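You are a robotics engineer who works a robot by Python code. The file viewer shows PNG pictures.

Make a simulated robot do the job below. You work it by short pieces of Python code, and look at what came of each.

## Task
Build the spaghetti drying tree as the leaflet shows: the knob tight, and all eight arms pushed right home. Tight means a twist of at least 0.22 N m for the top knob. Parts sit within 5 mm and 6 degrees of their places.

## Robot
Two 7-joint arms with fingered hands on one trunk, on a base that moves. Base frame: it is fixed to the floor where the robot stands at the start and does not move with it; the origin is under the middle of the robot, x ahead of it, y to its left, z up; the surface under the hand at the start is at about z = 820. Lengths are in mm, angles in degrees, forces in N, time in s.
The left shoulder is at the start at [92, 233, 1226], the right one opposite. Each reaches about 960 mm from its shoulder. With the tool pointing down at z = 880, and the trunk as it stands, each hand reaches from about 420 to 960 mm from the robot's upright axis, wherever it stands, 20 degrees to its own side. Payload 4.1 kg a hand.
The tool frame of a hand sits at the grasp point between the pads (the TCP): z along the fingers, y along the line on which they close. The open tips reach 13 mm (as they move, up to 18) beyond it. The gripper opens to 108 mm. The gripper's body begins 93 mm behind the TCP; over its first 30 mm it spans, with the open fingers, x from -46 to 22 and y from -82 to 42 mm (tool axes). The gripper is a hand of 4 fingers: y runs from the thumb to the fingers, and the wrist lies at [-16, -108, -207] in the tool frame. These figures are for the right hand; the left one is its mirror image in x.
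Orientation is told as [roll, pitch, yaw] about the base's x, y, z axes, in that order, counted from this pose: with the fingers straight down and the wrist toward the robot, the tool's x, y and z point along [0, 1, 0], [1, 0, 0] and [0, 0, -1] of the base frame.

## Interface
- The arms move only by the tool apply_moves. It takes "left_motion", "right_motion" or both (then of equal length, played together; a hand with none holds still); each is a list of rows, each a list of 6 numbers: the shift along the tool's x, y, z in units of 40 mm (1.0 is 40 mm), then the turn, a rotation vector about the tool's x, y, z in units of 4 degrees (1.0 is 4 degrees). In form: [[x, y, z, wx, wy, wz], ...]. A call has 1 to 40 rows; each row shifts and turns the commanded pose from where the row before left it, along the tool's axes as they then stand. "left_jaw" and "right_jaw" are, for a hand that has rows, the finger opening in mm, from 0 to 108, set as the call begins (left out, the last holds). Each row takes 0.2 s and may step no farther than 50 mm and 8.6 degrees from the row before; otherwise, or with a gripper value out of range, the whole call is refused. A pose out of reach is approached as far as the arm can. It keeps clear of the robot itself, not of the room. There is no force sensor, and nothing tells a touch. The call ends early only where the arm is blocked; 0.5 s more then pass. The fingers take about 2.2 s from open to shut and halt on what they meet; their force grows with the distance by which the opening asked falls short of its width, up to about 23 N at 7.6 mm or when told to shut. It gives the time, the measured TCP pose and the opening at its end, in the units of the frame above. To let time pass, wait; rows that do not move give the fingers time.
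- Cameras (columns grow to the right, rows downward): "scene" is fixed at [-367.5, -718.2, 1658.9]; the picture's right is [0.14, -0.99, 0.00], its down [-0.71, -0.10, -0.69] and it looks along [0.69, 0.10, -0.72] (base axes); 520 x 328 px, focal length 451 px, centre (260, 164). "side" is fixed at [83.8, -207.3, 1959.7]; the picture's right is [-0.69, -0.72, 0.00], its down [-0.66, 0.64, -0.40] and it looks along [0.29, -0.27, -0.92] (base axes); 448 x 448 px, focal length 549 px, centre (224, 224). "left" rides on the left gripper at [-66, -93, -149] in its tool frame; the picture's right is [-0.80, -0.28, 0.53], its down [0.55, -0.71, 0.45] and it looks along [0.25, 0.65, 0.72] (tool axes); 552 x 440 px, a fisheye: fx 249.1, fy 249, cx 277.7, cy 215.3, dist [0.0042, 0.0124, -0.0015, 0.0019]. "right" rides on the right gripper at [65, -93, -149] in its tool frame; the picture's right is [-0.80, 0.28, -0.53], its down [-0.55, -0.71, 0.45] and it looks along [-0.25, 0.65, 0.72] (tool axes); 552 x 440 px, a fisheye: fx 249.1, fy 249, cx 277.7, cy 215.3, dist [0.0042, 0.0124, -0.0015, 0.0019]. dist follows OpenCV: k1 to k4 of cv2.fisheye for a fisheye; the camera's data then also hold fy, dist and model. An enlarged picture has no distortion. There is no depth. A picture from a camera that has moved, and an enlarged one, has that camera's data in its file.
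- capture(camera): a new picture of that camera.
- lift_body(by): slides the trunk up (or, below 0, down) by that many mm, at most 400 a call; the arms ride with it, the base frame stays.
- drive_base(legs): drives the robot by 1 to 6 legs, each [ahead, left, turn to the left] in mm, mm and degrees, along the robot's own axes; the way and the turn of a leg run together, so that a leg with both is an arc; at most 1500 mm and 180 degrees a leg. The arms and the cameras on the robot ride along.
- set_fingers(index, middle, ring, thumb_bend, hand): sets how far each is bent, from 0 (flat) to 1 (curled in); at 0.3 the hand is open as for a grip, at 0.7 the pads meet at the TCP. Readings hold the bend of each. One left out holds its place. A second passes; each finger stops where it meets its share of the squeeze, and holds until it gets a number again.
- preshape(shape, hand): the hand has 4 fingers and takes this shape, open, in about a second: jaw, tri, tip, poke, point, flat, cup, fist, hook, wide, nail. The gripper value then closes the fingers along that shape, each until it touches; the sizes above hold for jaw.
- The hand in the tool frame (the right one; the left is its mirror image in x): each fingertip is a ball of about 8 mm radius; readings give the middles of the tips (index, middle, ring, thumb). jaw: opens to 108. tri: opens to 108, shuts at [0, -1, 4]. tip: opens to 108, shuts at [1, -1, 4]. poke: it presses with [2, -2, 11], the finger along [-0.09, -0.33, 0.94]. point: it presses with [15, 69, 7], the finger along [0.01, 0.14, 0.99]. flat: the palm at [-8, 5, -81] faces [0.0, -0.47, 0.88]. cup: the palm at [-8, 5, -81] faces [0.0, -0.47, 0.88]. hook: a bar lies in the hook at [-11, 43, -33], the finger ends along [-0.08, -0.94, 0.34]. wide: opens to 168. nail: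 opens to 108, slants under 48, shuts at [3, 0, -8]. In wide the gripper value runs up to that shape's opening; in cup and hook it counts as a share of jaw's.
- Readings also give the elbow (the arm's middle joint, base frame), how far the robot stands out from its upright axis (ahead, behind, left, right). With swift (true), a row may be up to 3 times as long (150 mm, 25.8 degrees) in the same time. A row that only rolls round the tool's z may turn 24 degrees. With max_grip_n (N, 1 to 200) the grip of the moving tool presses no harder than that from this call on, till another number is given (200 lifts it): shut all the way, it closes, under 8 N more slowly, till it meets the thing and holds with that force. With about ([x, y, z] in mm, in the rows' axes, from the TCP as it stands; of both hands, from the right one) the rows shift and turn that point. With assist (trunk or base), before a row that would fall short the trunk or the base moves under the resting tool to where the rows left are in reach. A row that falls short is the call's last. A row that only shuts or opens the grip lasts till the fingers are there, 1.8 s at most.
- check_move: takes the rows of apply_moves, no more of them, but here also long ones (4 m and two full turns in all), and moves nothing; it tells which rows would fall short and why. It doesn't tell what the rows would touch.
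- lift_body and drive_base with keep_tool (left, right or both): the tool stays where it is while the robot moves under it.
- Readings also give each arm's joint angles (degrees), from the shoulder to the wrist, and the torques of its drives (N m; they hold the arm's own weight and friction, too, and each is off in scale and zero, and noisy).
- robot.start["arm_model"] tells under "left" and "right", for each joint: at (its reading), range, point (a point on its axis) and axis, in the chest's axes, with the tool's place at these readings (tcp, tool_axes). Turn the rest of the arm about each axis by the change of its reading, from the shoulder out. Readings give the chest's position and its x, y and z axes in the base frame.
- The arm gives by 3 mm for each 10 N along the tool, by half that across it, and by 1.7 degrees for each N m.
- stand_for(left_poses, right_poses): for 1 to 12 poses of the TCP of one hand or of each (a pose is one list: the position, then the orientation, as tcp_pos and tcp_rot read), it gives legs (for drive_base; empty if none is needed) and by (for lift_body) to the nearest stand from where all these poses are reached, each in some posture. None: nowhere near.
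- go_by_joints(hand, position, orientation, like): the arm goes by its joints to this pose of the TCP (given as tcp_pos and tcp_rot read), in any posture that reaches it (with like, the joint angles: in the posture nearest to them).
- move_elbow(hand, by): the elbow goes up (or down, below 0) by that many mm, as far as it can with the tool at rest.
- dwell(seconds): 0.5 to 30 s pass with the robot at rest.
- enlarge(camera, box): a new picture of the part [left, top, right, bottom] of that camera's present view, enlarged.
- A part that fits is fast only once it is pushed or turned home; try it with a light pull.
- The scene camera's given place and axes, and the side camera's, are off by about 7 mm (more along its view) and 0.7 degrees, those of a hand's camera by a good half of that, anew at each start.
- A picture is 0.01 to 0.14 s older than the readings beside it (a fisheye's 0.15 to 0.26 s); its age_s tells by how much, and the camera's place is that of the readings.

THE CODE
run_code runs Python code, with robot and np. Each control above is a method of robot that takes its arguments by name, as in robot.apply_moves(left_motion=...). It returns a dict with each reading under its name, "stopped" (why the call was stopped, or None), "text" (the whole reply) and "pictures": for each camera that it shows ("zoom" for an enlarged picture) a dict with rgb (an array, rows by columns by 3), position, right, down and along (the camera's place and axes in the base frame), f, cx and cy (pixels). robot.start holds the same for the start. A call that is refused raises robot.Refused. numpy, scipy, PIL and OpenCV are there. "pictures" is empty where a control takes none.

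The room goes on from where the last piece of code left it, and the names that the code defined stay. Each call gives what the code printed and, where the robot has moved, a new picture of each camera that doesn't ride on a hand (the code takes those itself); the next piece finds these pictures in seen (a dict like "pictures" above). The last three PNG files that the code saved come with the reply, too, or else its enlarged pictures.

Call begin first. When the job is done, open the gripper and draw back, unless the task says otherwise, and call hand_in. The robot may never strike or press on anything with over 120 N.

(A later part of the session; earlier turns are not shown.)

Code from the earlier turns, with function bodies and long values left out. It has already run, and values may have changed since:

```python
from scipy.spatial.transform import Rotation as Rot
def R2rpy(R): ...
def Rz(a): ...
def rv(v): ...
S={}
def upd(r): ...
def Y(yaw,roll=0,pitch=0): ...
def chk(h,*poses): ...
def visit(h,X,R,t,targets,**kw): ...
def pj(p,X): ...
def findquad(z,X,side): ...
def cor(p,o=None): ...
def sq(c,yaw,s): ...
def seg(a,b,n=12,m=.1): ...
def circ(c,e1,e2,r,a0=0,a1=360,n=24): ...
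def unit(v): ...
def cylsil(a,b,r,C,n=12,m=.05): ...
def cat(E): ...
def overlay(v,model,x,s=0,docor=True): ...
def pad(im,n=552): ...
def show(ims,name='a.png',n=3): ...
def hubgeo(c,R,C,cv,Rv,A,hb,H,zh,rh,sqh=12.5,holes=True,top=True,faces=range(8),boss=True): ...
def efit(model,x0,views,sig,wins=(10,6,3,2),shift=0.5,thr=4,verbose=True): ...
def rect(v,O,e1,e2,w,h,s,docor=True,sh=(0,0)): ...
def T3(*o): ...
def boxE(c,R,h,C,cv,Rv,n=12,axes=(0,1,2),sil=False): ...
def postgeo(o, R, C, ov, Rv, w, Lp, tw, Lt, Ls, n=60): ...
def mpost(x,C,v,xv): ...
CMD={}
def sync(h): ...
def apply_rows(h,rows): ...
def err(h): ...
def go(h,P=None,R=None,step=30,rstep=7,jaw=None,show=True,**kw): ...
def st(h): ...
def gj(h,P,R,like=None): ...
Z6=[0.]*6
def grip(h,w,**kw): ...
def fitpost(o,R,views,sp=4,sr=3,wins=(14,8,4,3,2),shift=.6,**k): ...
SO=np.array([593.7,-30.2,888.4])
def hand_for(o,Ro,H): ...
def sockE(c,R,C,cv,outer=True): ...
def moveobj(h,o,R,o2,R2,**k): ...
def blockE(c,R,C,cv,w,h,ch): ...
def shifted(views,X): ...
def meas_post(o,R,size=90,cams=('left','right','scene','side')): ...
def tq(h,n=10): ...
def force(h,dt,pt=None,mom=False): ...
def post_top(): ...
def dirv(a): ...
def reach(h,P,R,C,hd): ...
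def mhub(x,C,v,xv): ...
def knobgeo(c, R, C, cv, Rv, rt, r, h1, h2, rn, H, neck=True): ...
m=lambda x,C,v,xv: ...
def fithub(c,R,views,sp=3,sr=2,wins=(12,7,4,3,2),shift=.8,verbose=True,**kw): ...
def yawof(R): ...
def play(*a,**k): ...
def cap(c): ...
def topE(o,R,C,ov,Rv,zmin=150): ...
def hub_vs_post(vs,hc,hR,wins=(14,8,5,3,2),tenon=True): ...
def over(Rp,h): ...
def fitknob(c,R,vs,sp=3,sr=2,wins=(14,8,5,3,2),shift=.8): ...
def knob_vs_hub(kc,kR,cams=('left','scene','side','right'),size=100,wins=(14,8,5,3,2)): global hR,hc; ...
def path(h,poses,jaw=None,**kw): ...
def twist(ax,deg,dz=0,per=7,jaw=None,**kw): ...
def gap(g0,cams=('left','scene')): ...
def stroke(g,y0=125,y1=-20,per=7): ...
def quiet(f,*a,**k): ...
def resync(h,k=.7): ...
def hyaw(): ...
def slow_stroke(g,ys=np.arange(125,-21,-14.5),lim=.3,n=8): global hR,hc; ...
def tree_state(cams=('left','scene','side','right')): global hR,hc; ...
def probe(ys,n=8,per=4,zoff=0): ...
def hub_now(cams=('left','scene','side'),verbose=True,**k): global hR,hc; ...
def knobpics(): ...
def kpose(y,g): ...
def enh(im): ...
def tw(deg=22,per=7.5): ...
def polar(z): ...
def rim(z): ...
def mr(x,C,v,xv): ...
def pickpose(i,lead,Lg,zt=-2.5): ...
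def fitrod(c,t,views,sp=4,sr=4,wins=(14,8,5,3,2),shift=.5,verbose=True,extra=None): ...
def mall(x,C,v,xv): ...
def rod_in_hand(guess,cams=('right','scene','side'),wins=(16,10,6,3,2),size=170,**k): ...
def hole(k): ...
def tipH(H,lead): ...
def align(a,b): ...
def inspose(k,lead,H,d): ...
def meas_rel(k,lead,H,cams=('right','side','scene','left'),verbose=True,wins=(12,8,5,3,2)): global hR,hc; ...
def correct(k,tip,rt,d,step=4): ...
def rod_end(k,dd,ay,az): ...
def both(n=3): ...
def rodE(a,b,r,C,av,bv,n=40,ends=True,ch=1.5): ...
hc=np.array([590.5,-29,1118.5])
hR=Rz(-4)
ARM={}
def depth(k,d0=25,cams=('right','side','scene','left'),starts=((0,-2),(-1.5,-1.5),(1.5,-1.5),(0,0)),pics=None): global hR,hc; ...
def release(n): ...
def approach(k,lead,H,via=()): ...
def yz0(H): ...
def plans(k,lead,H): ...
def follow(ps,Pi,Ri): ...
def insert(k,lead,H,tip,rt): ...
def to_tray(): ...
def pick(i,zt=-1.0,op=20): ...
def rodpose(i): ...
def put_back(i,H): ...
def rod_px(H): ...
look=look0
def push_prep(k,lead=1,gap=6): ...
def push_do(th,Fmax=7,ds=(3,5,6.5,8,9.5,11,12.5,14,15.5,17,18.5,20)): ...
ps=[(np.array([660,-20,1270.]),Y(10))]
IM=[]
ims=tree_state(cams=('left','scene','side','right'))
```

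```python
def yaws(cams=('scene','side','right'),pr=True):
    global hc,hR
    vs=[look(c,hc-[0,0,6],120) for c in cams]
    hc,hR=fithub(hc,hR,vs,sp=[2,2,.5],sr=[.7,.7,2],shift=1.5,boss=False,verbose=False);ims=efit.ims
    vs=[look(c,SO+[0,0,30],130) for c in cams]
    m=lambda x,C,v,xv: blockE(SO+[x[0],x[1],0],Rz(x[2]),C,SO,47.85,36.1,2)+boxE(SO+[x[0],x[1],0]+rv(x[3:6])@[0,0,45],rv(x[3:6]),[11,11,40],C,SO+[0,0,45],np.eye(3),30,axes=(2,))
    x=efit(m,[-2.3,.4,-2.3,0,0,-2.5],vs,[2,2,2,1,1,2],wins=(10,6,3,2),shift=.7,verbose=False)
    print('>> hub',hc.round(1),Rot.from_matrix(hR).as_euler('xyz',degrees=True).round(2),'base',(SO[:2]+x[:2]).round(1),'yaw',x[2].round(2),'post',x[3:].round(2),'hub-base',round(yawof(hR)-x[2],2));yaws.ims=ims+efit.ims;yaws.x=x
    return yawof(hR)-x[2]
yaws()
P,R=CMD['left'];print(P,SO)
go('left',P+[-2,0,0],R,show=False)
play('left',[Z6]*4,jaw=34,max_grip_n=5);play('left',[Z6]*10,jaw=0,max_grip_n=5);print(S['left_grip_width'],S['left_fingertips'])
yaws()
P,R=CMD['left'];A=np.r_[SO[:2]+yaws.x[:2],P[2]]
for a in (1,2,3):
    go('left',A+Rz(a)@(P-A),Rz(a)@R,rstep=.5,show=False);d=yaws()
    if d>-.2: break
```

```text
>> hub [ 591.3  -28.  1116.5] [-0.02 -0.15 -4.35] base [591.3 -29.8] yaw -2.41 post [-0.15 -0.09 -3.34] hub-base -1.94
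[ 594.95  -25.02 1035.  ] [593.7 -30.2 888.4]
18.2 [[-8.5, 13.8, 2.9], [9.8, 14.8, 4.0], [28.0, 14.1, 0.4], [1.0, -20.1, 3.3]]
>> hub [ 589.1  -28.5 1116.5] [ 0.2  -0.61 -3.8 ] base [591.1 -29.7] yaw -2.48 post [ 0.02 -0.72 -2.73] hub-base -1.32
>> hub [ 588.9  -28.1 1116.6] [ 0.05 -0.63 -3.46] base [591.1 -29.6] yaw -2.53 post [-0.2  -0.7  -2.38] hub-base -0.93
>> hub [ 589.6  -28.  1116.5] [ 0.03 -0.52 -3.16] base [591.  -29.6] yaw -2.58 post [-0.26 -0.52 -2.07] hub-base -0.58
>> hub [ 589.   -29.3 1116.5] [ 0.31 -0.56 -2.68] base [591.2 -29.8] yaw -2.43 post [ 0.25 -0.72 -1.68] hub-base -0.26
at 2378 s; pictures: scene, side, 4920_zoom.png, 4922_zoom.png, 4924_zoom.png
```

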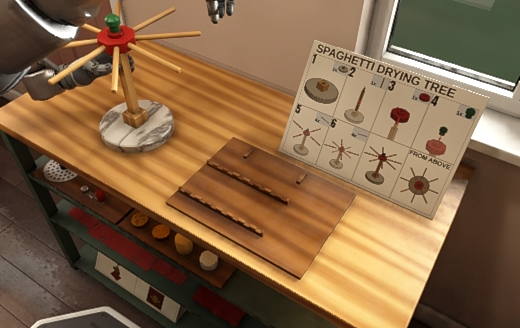

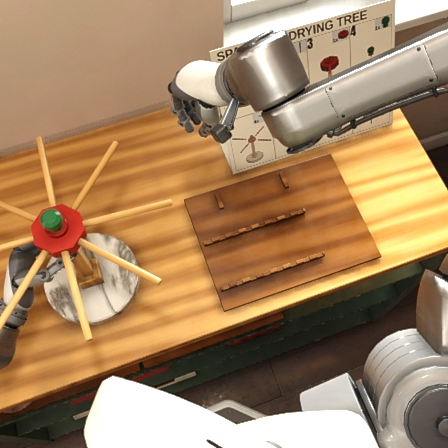

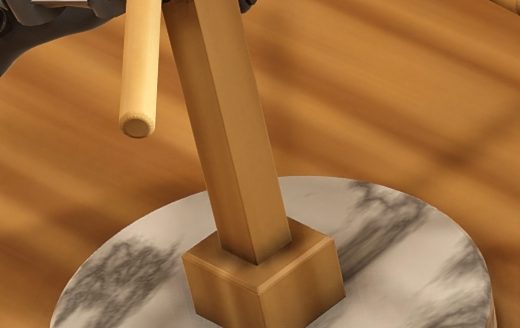

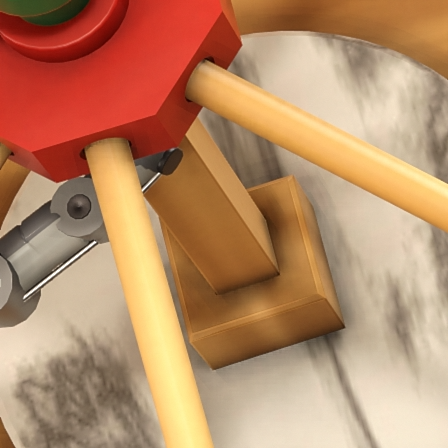

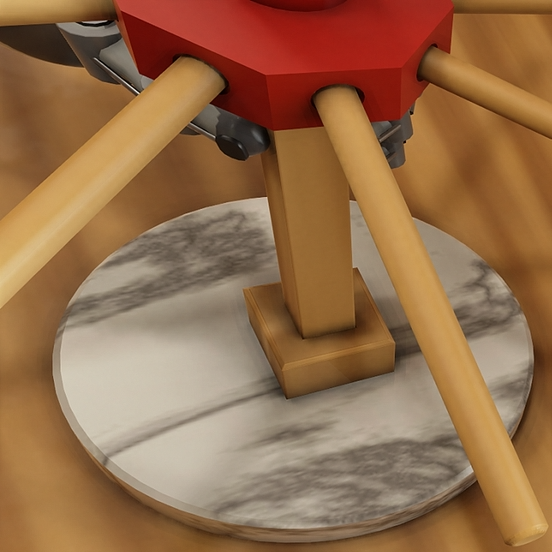

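```python
P,R=CMD['left'];go('left',P+[2,0,0],R,step=.7,show=False);yaws()
for j in (19,23,28,34): play('left',[Z6]*3,jaw=j)
play('left',[Z6]*6,jaw=60);yaws()
upd(robot.dwell(seconds=3));yaws()
```

```text
>> hub [ 592.1  -28.7 1116.5] [ 0.07  0.11 -2.17] base [591.4 -29.8] yaw -2.32 post [ 0.02  0.16 -1.18] hub-base 0.16
>> hub [ 591.1  -28.1 1116.5] [-0.03 -0.12 -2.32] base [591.3 -29.7] yaw -2.42 post [-0.23 -0.09 -1.33] hub-base 0.1
>> hub [ 591.1  -28.  1116.5] [-0.05 -0.12 -2.31] base [591.3 -29.7] yaw -2.45 post [-0.21 -0.1  -1.33] hub-base 0.14
at 2390 s; pictures: scene, side, 4966_zoom.png, 4968_zoom.png, 4970_zoom.png
```

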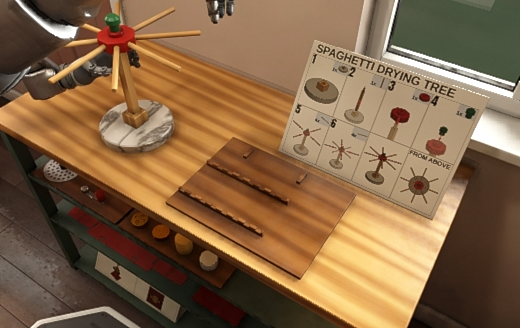

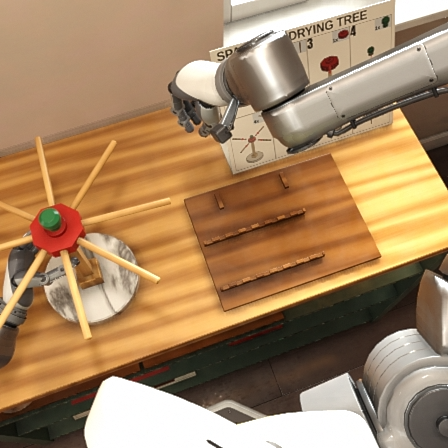

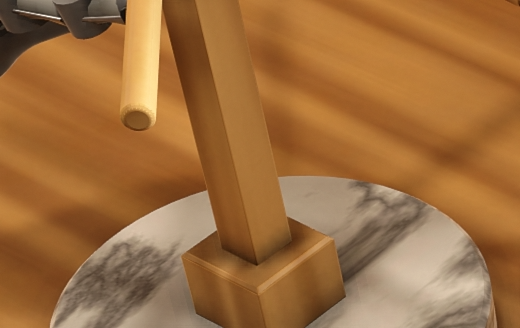

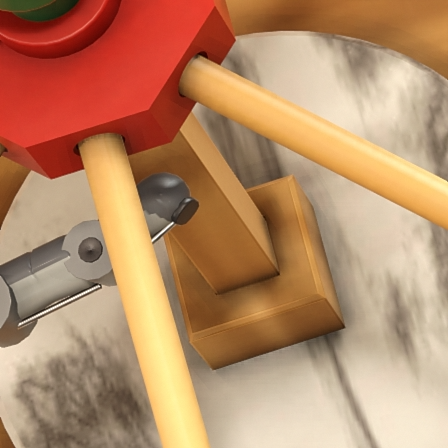

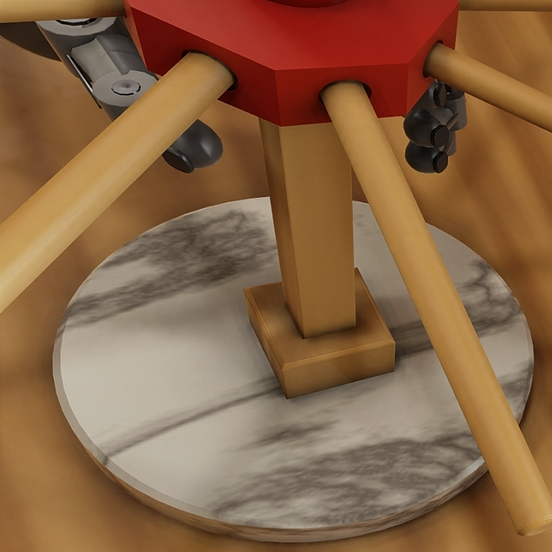

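```python
def arms_report():
    bx=yaws.x;B=np.r_[SO[:2]+bx[:2],hc[2]]
    for k in range(8):
        x=ARM[k];e,t=rod_end(k,*x);cen=e-t*90;c,n=hole(k)
        ideal=c+n*(90-25)
        n0=dirv(bx[2]+45*k);ideal0=B+[0,0,c[2]-hc[2]]+n0*(42+65)
        print(k,'depth',x[0].round(1),'ang',x[1:].round(1),'off vs hub',np.linalg.norm(cen-ideal).round(1),'vs base',np.linalg.norm(cen-ideal0).round(1),(Rz(-(bx[2]+45*k))@(cen-ideal0)).round(1))
go('right',[640,-250,1240.],Y(10),step=25,rstep=5)
S3=((0,-2),(1.3,-1.5),(-1.3,-1.5))
for k in (4,5,6,7,0): depth(k,cams=('right','side','scene'),starts=S3)
go('right',[690,40,1270.],Y(10),step=25,rstep=5)
for k in (1,2,3): depth(k,cams=('right','side','scene')+(('left',) if k==1 else ()),starts=S3)
go('right',[620,-300,1230.],Y(30),step=25,rstep=5)
yaws();arms_report()
```

```text
right P [ 639.  -249.5 1240.4] rpy [-0.1  0.3 10.1] err [-1.    0.55  0.4  -0.15  0.28  0.1 ] w 4.6 q [ 114.   61. -120.  130.   51.  -49.  100.] elb [ 407. -558. 1607.]
>> arm 4 depth 24.45 +- 0.3 ang [ 1.5  -1.95] hub [ 590.2  -28.8 1116.5] -2.3 [115, 133, 135] [8, 25, 61, 21, 94, 36]
>> arm 5 depth 24.4 +- 0.21 ang [-1.17 -1.92] hub [ 590.2  -28.9 1116.4] -2.4 [117, 137, 135] [61, 41, 63, 22, 95, 31]
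>> arm 6 depth 23.75 +- 0.25 ang [-1.85 -2.21] hub [ 590.2  -28.9 1116.4] -2.3 [117, 132, 140] [86, 46, 67, 14, 97, 51]
>> arm 7 depth 24.93 +- 0.27 ang [ 1.79 -1.74] hub [ 590.1  -29.  1116.4] -2.4 [117, 137, 140] [64, 20, 77, 21, 87, 37]
>> arm 0 depth 25.45 +- 0.38 ang [-1.2  -1.27] hub [ 590.2  -28.9 1116.4] -2.3 [115, 138, 138] [81, 34, 58, 19, 89, 59]
right P [ 689.7   42.  1267.7] rpy [-0.2  0.3 10.2] err [-0.29  2.04 -2.3  -0.25  0.26  0.2 ] w 4.6 q [ 119.   20. -107.   95.   76.  -54.   98.] elb [ 466. -295. 1603.]
>> arm 1 depth 24.21 +- 0.3 ang [ 1.24 -1.97] hub [ 590.9  -28.5 1116.5] -2.4 [88, 143, 130, 87] [58, 15, 31, 21, 69, 45, 74, 33]
>> arm 2 depth 25.41 +- 0.37 ang [-1.19 -1.79] hub [ 590.8  -30.  1116.7] -2.4 [102, 141, 127] [61, 37, 18, 14, 67, 40]
>> arm 3 depth 24.46 +- 0.19 ang [ 0.67 -1.91] hub [ 590.8  -30.3 1116.9] -2.4 [103, 144, 131] [67, 28, 31, 16, 69, 34]
right P [ 620.9 -299.4 1230.4] rpy [-0.2  0.  29.9] err [ 0.93  0.63  0.4  -0.17 -0.1  -0.1 ] w 4.6 q [ 113.   72. -124.  132.   48.  -33.   76.] elb [ 362. -616. 1596.]
>> hub [ 589.3  -28.7 1117.1] [-0.12  0.06 -2.34] base [590.3 -29.7] yaw -2.3 post [-0.26 -0.08 -1.19] hub-base -0.05
0 depth 25.4 ang [-1.2 -1.3] off vs hub 2.0 vs base 2.2 [-1.5 -0.5 -1.5]
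1 depth 24.2 ang [ 1.2 -2. ] off vs hub 2.8 vs base 3.7 [ 0.7  2.7 -2.4]
2 depth 25.4 ang [-1.2 -1.8] off vs hub 2.5 vs base 2.2 [ 0.5 -0.4 -2.1]
3 depth 24.5 ang [ 0.7 -1.9] off vs hub 2.4 vs base 3.0 [ 1.9  0.8 -2.2]
4 depth 24.4 ang [ 1.5 -2. ] off vs hub 2.9 vs base 2.7 [ 1.5  0.7 -2.2]
5 depth 24.4 ang [-1.2 -1.9] off vs hub 2.6 vs base 3.5 [ 0.6 -2.8 -2.1]
6 depth 23.7 ang [-1.9 -2.2] off vs hub 3.5 vs base 4.1 [ 0.3 -3.3 -2.4]
7 depth 24.9 ang [ 1.8 -1.7] off vs hub 2.8 vs base 3.0 [-1.4  1.9 -1.9]
at 2400 s; pictures: scene, side, 5060_zoom.png, 5062_zoom.png, 5064_zoom.png
```

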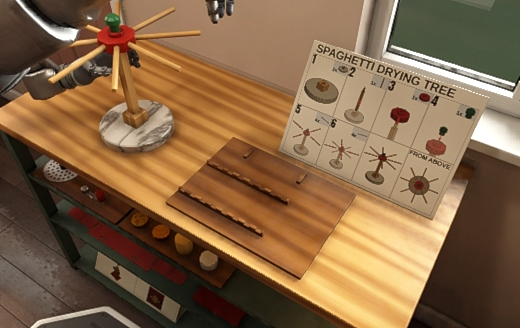

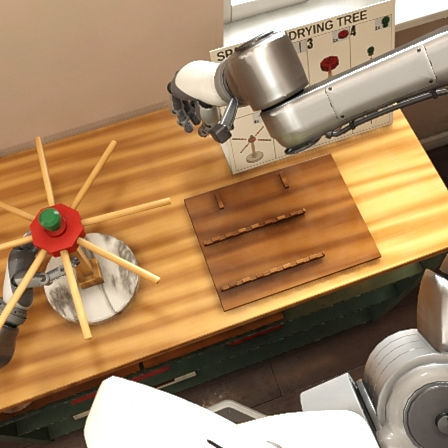

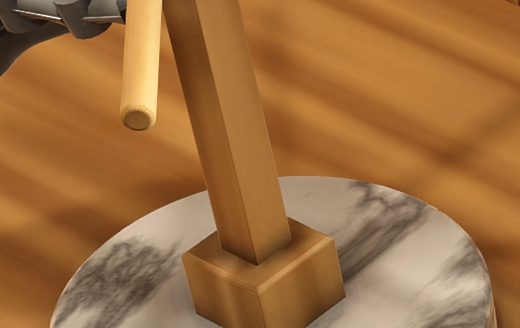

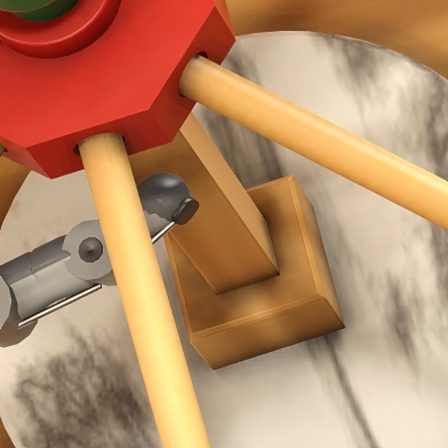

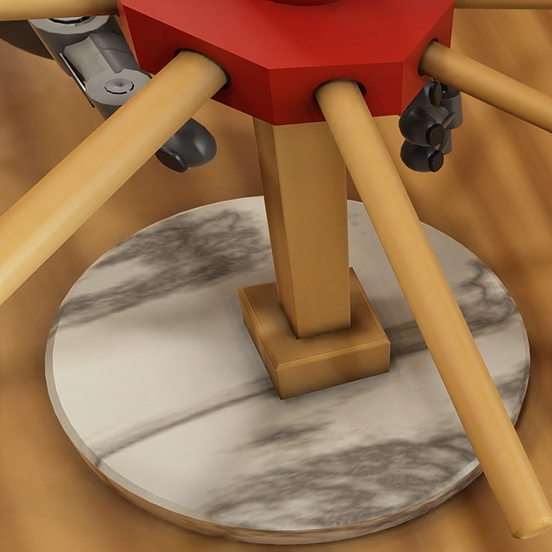

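```python
P,R=CMD['left'];zt=R[:,2];print(zt)
P1=P-zt*70;P2=P1+[-10,120,0];P3=P2+[-30,120,0]
print(chk('left',(P1,R),(P2,R),(P3,R)))
if chk('left',(P1,R),(P2,R),(P3,R)).startswith('every'):
    go('left',P1,R,step=6);go('left',P2,R,step=12)
    show([cap('left'),cap('right')])
```

```text
[ 0.02 -0.97  0.26]
every row is in reach
left fingertips at the last pose, as now bent (base frame): [[652.0, 35.0, 1025.0], [650.0, 30.0, 1007.0], [651.0, 29.0, 989.0], [582.0, 60.0, 1012.0]]
left P [ 592.9   43.7 1014.7] rpy [-104.7    0.1    0.9] err [-0.62  1.05 -2.18  0.3   0.1  -0.1 ] w 58.6 q [  2.  26.  -7.  87. 135. -48.  -6.] elb [ 156.  275. 1058.]
left P [ 582.2  162.5 1017. ] rpy [-104.9    0.1    0.9] err [-1.28 -0.19  0.12  0.1   0.1  -0.1 ] w 58.6 q [  2.  32.   2.  78. 140. -62.  -6.] elb [ 153.  316. 1081.]
at 2406 s; pictures: scene, side, a.png
```

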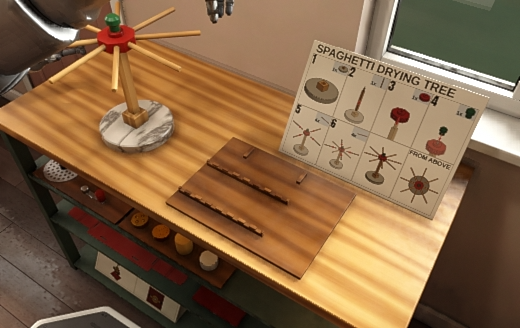

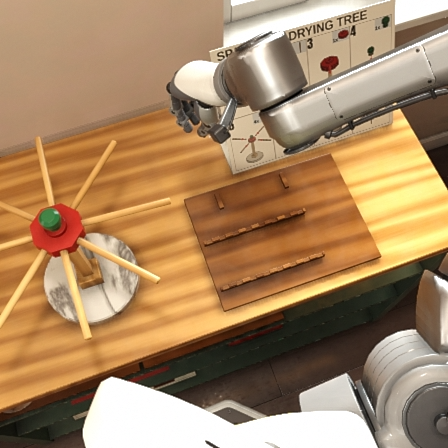

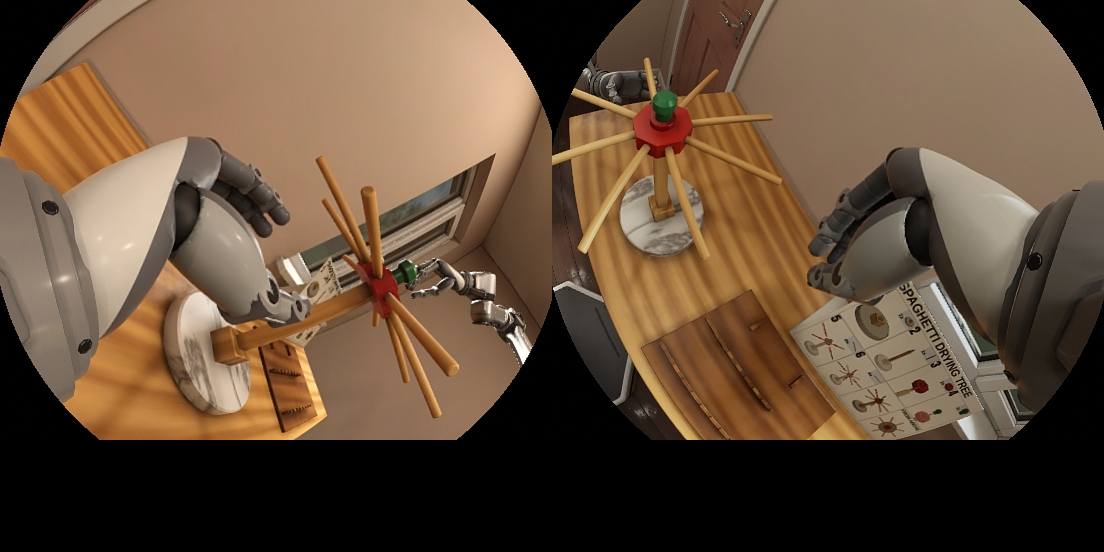

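```python
go('left',P3,R,step=20);play('left',[Z6]*6,jaw=100,max_grip_n=200)
upd(robot.dwell(seconds=30))
go('right',[640,-250,1240.],Y(10),step=25,rstep=5)
for k in (4,5,6,7,0): depth(k,cams=('right','side','scene'),starts=S3)
for k in (1,2,3): depth(k,cams=('left','side','scene'),starts=S3)
go('right',[620,-300,1230.],Y(30),step=25,rstep=5)
yaws();arms_report()
ps=[(np.array([540,-450,1200.]),Y(45))];print(chk('right',*ps))
go('right',*ps[0],step=25,rstep=5);play('right',[Z6]*10,jaw=100,max_grip_n=200);st('right')
show([look('scene',[590,-28,1000],520),look('side',[590,-28,1050],480),look('left',[590,-28,1000],420),look('left',hc+[0,0,10],90),look('scene',hc+[0,0,10],110),cap('right')])
```

```text
left P [ 552.7  284.2 1016.7] rpy [-104.9    0.1    0.9] err [-0.79  1.48 -0.18  0.1   0.1  -0.1 ] w 58.6 q [  3.  37.  12.  63. 141. -79.  -6.] elb [ 160.  349. 1104.]
right P [ 640.7 -248.9 1238.7] rpy [-0.4  0.1 10.3] err [ 0.74  1.05 -1.3  -0.41  0.03  0.3 ] w 4.6 q [ 112.   61. -118.  130.   51.  -51.  100.] elb [ 407. -564. 1597.]
>> arm 4 depth 24.72 +- 0.31 ang [ 1.51 -2.12] hub [ 589.4  -28.3 1117.1] -2.4 [118, 138, 138] [6, 21, 59, 20, 84, 32]
>> arm 5 depth 24.45 +- 0.21 ang [-1.19 -1.96] hub [ 589.4  -28.2 1117.1] -2.4 [118, 138, 139] [60, 42, 64, 22, 91, 31]
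>> arm 6 depth 23.79 +- 0.25 ang [-1.93 -2.13] hub [ 589.4  -28.2 1117.1] -2.4 [119, 137, 138] [85, 45, 67, 13, 97, 51]
>> arm 7 depth 25.14 +- 0.27 ang [ 1.72 -1.62] hub [ 589.5  -28.2 1117.2] -2.4 [117, 135, 139] [64, 17, 74, 21, 87, 36]
>> arm 0 depth 25.81 +- 0.38 ang [-1.27 -1.13] hub [ 589.5  -28.2 1117.1] -2.4 [116, 138, 142] [85, 34, 61, 18, 89, 57]
>> arm 1 depth 24.2 +- 0.38 ang [ 0.99 -1.83] hub [ 590.5  -28.5 1117. ] -2.4 [109, 133, 131] [86, 30, 29, 18, 69, 47]
>> arm 2 depth 24.7 +- 0.5 ang [-1.43 -1.77] hub [ 590.6  -28.6 1117. ] -2.4 [107, 134, 124] [94, 70, 23, 13, 34, 27]
>> arm 3 depth 24.92 +- 0.47 ang [ 0.77 -1.63] hub [ 590.6  -28.5 1116.9] -2.4 [109, 134, 128] [98, 70, 32, 13, 43, 35]
right P [ 621.6 -297.8 1228.9] rpy [ 0.   0.2 30.2] err [ 1.58  2.2  -1.1  -0.1   0.17  0.2 ] w 4.6 q [ 112.   72. -124.  132.   50.  -33.   74.] elb [ 360. -622. 1588.]
>> hub [ 590.5  -28.2 1116.8] [-0.06 -0.04 -2.35] base [590.7 -29.8] yaw -2.27 post [-0.36  0.06 -1.12] hub-base -0.08
0 depth 25.8 ang [-1.3 -1.1] off vs hub 2.1 vs base 1.6 [-1.1  0.  -1.2]
1 depth 24.2 ang [ 1.  -1.8] off vs hub 2.5 vs base 3.6 [ 1.7  2.3 -2.1]
2 depth 24.7 ang [-1.4 -1.8] off vs hub 2.6 vs base 3.2 [ 1.8 -1.6 -2.1]
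3 depth 24.9 ang [ 0.8 -1.6] off vs hub 2.1 vs base 2.4 [ 1.3 -0.2 -1.9]
4 depth 24.7 ang [ 1.5 -2.1] off vs hub 3.0 vs base 2.5 [ 0.4 -0.  -2.5]
5 depth 24.5 ang [-1.2 -2. ] off vs hub 2.7 vs base 3.6 [-0.5 -2.8 -2.2]
6 depth 23.8 ang [-1.9 -2.1] off vs hub 3.5 vs base 3.6 [-0.5 -2.6 -2.4]
7 depth 25.1 ang [ 1.7 -1.6] off vs hub 2.7 vs base 3.6 [-1.5  2.8 -1.7]
every row is in reach
right fingertips at the last pose, as now bent (base frame): [[331.0, -611.0, 1196.0], [339.0, -628.0, 1195.0], [346.0, -644.0, 1200.0], [314.0, -628.0, 1197.0]]
right P [ 541.1 -450.3 1198. ] rpy [ 0.3 -0.1 45.4] err [ 1.11 -0.3  -2.    0.28  0.14  0.4 ] w 4.6 q [ 108.   99. -125.  137.   82.  -26.   13.] elb [ 211. -718. 1552.]
right P [ 541.2 -450.  1198.1] rpy [ 0.1  0.2 45.3] err [ 1.22 -0.04 -1.9  -0.07  0.21  0.3 ] w 102.1 q [ 108.   99. -125.  137.   82.  -26.   13.] elb [ 213. -714. 1551.]
at 2451 s; pictures: scene, side, a.png
```

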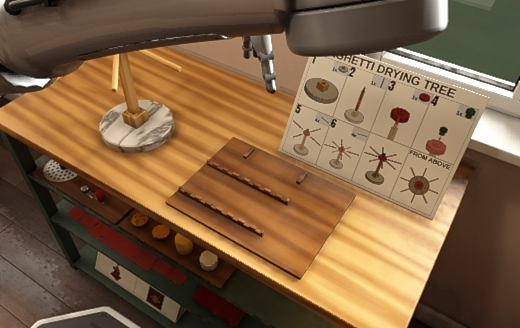

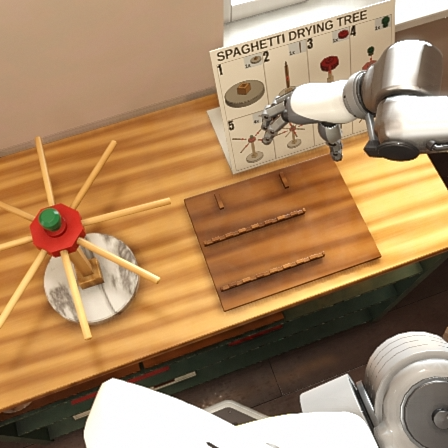

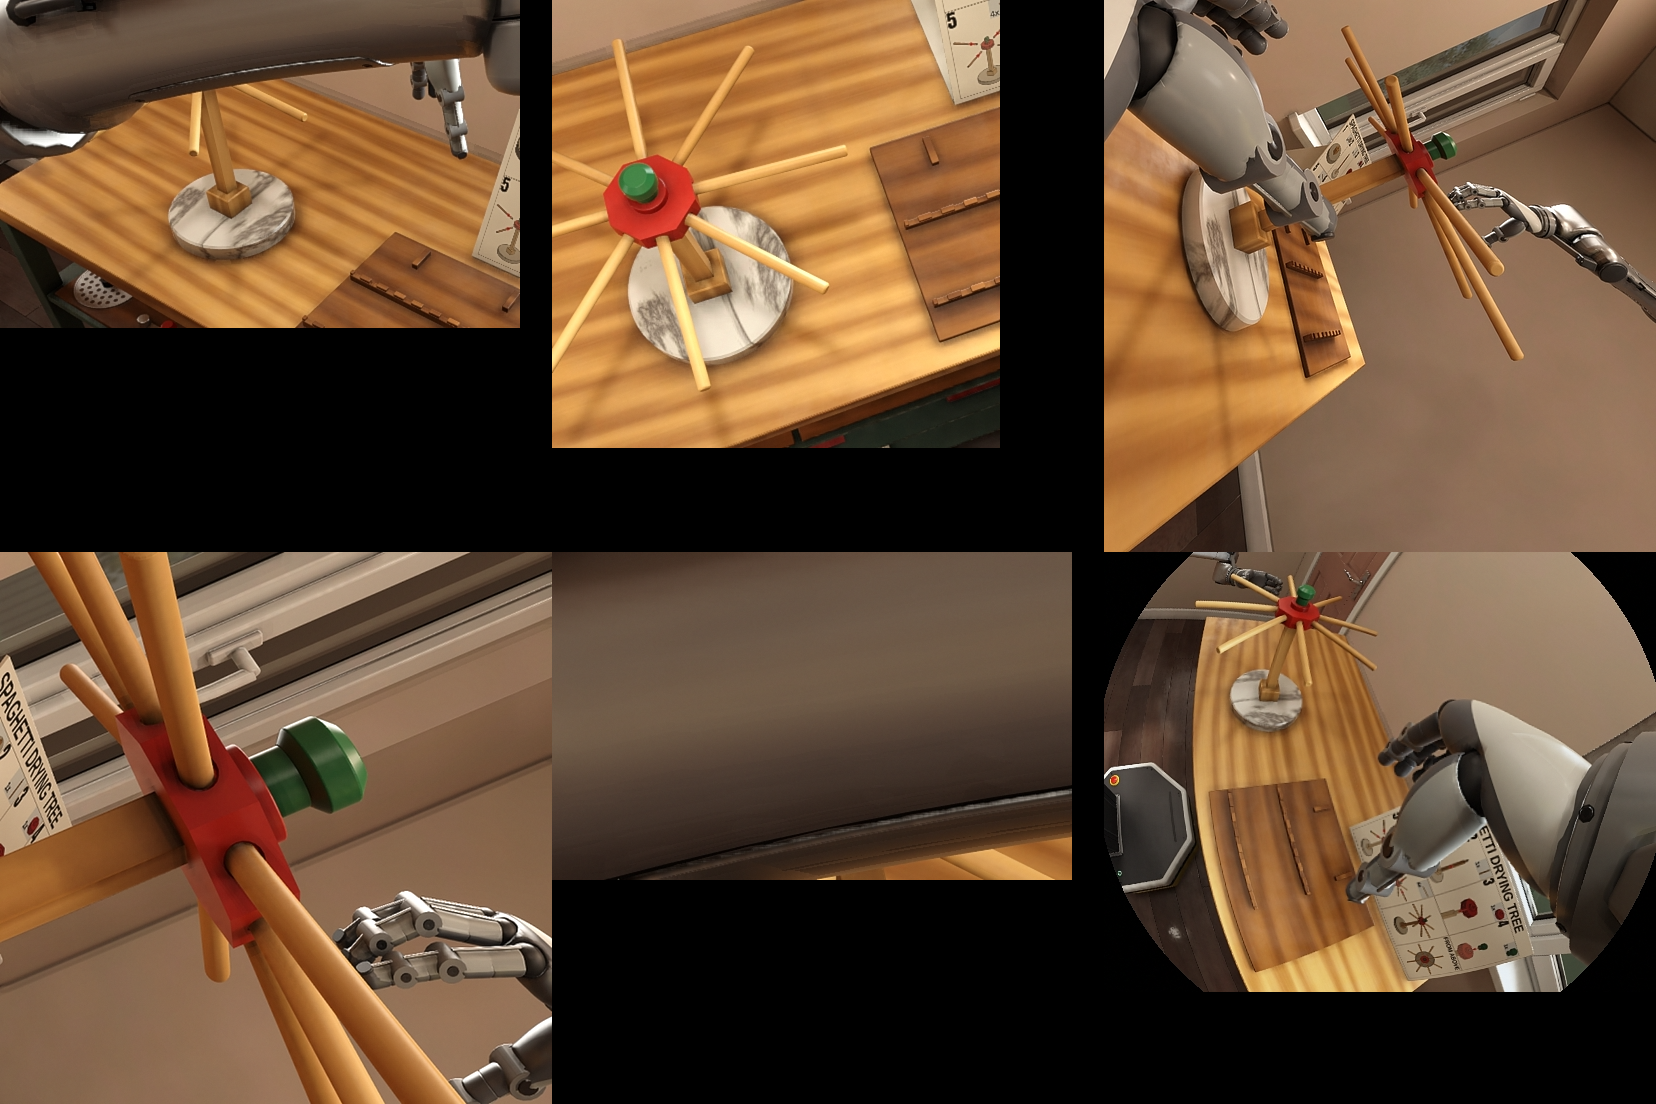

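```python
P,R=CMD['left'];P4=P+[-60,55,0]
tx=chk('left',(P4,R));print(tx)
if tx.startswith('every'): go('left',P4,R,step=15)
print(S['left_grip_width'],S['right_grip_width'])
show([look('left',[590,-28,1000],450),look('right',[590,-28,1020],480),look('side',[590,-28,1050],480)])
```

```text
every row is in reach
left fingertips at the last pose, as now bent (base frame): [[639.0, 101.0, 1026.0], [636.0, 96.0, 1008.0], [637.0, 96.0, 989.0], [530.0, 141.0, 1010.0]]
left P [ 492.9  337.6 1016.6] rpy [-104.8    0.1    0.9] err [-0.61 -0.04 -0.28  0.2   0.1  -0.1 ] w 101.6 q [ -1.  40.  17.  60. 143. -87.  -6.] elb [ 129.  365. 1117.]
101.6 102.1
at 2454 s; pictures: scene, side, a.png
```

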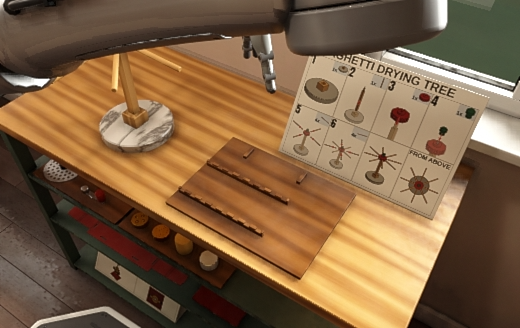

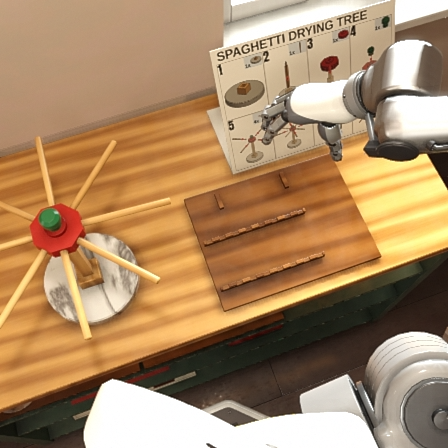

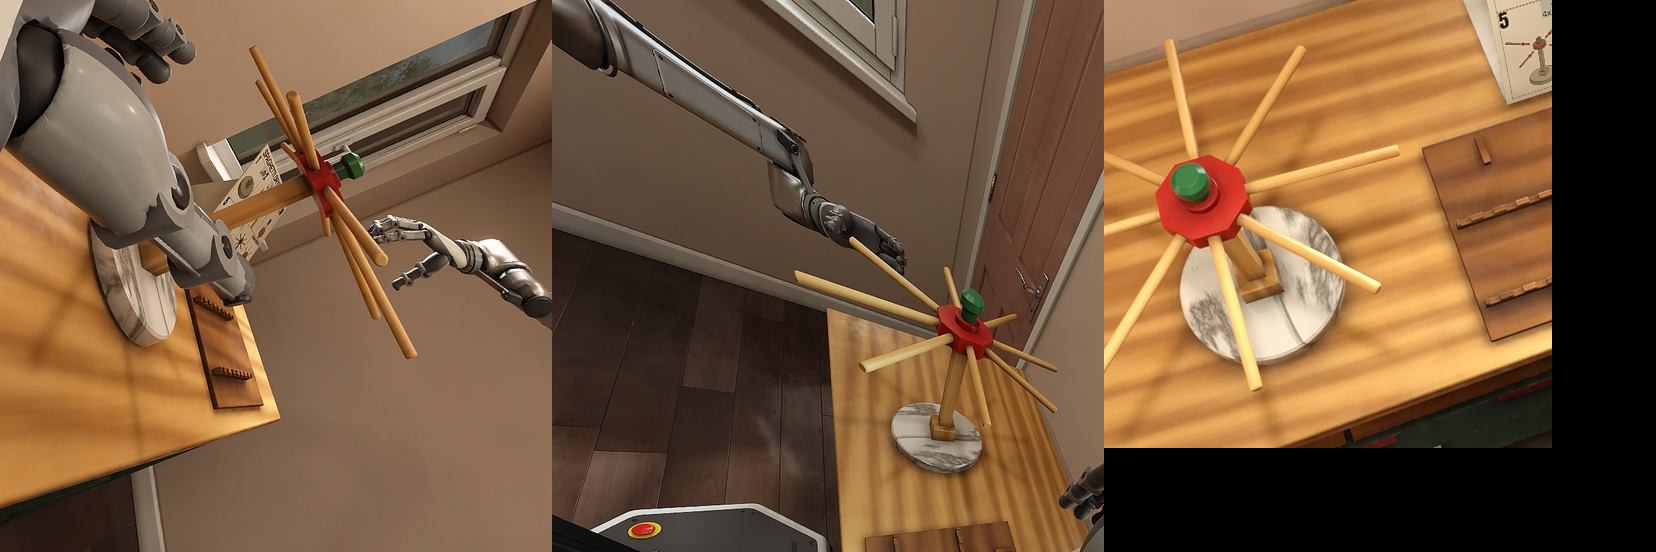

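Request:
hand_in()

```text
Handed in.
```

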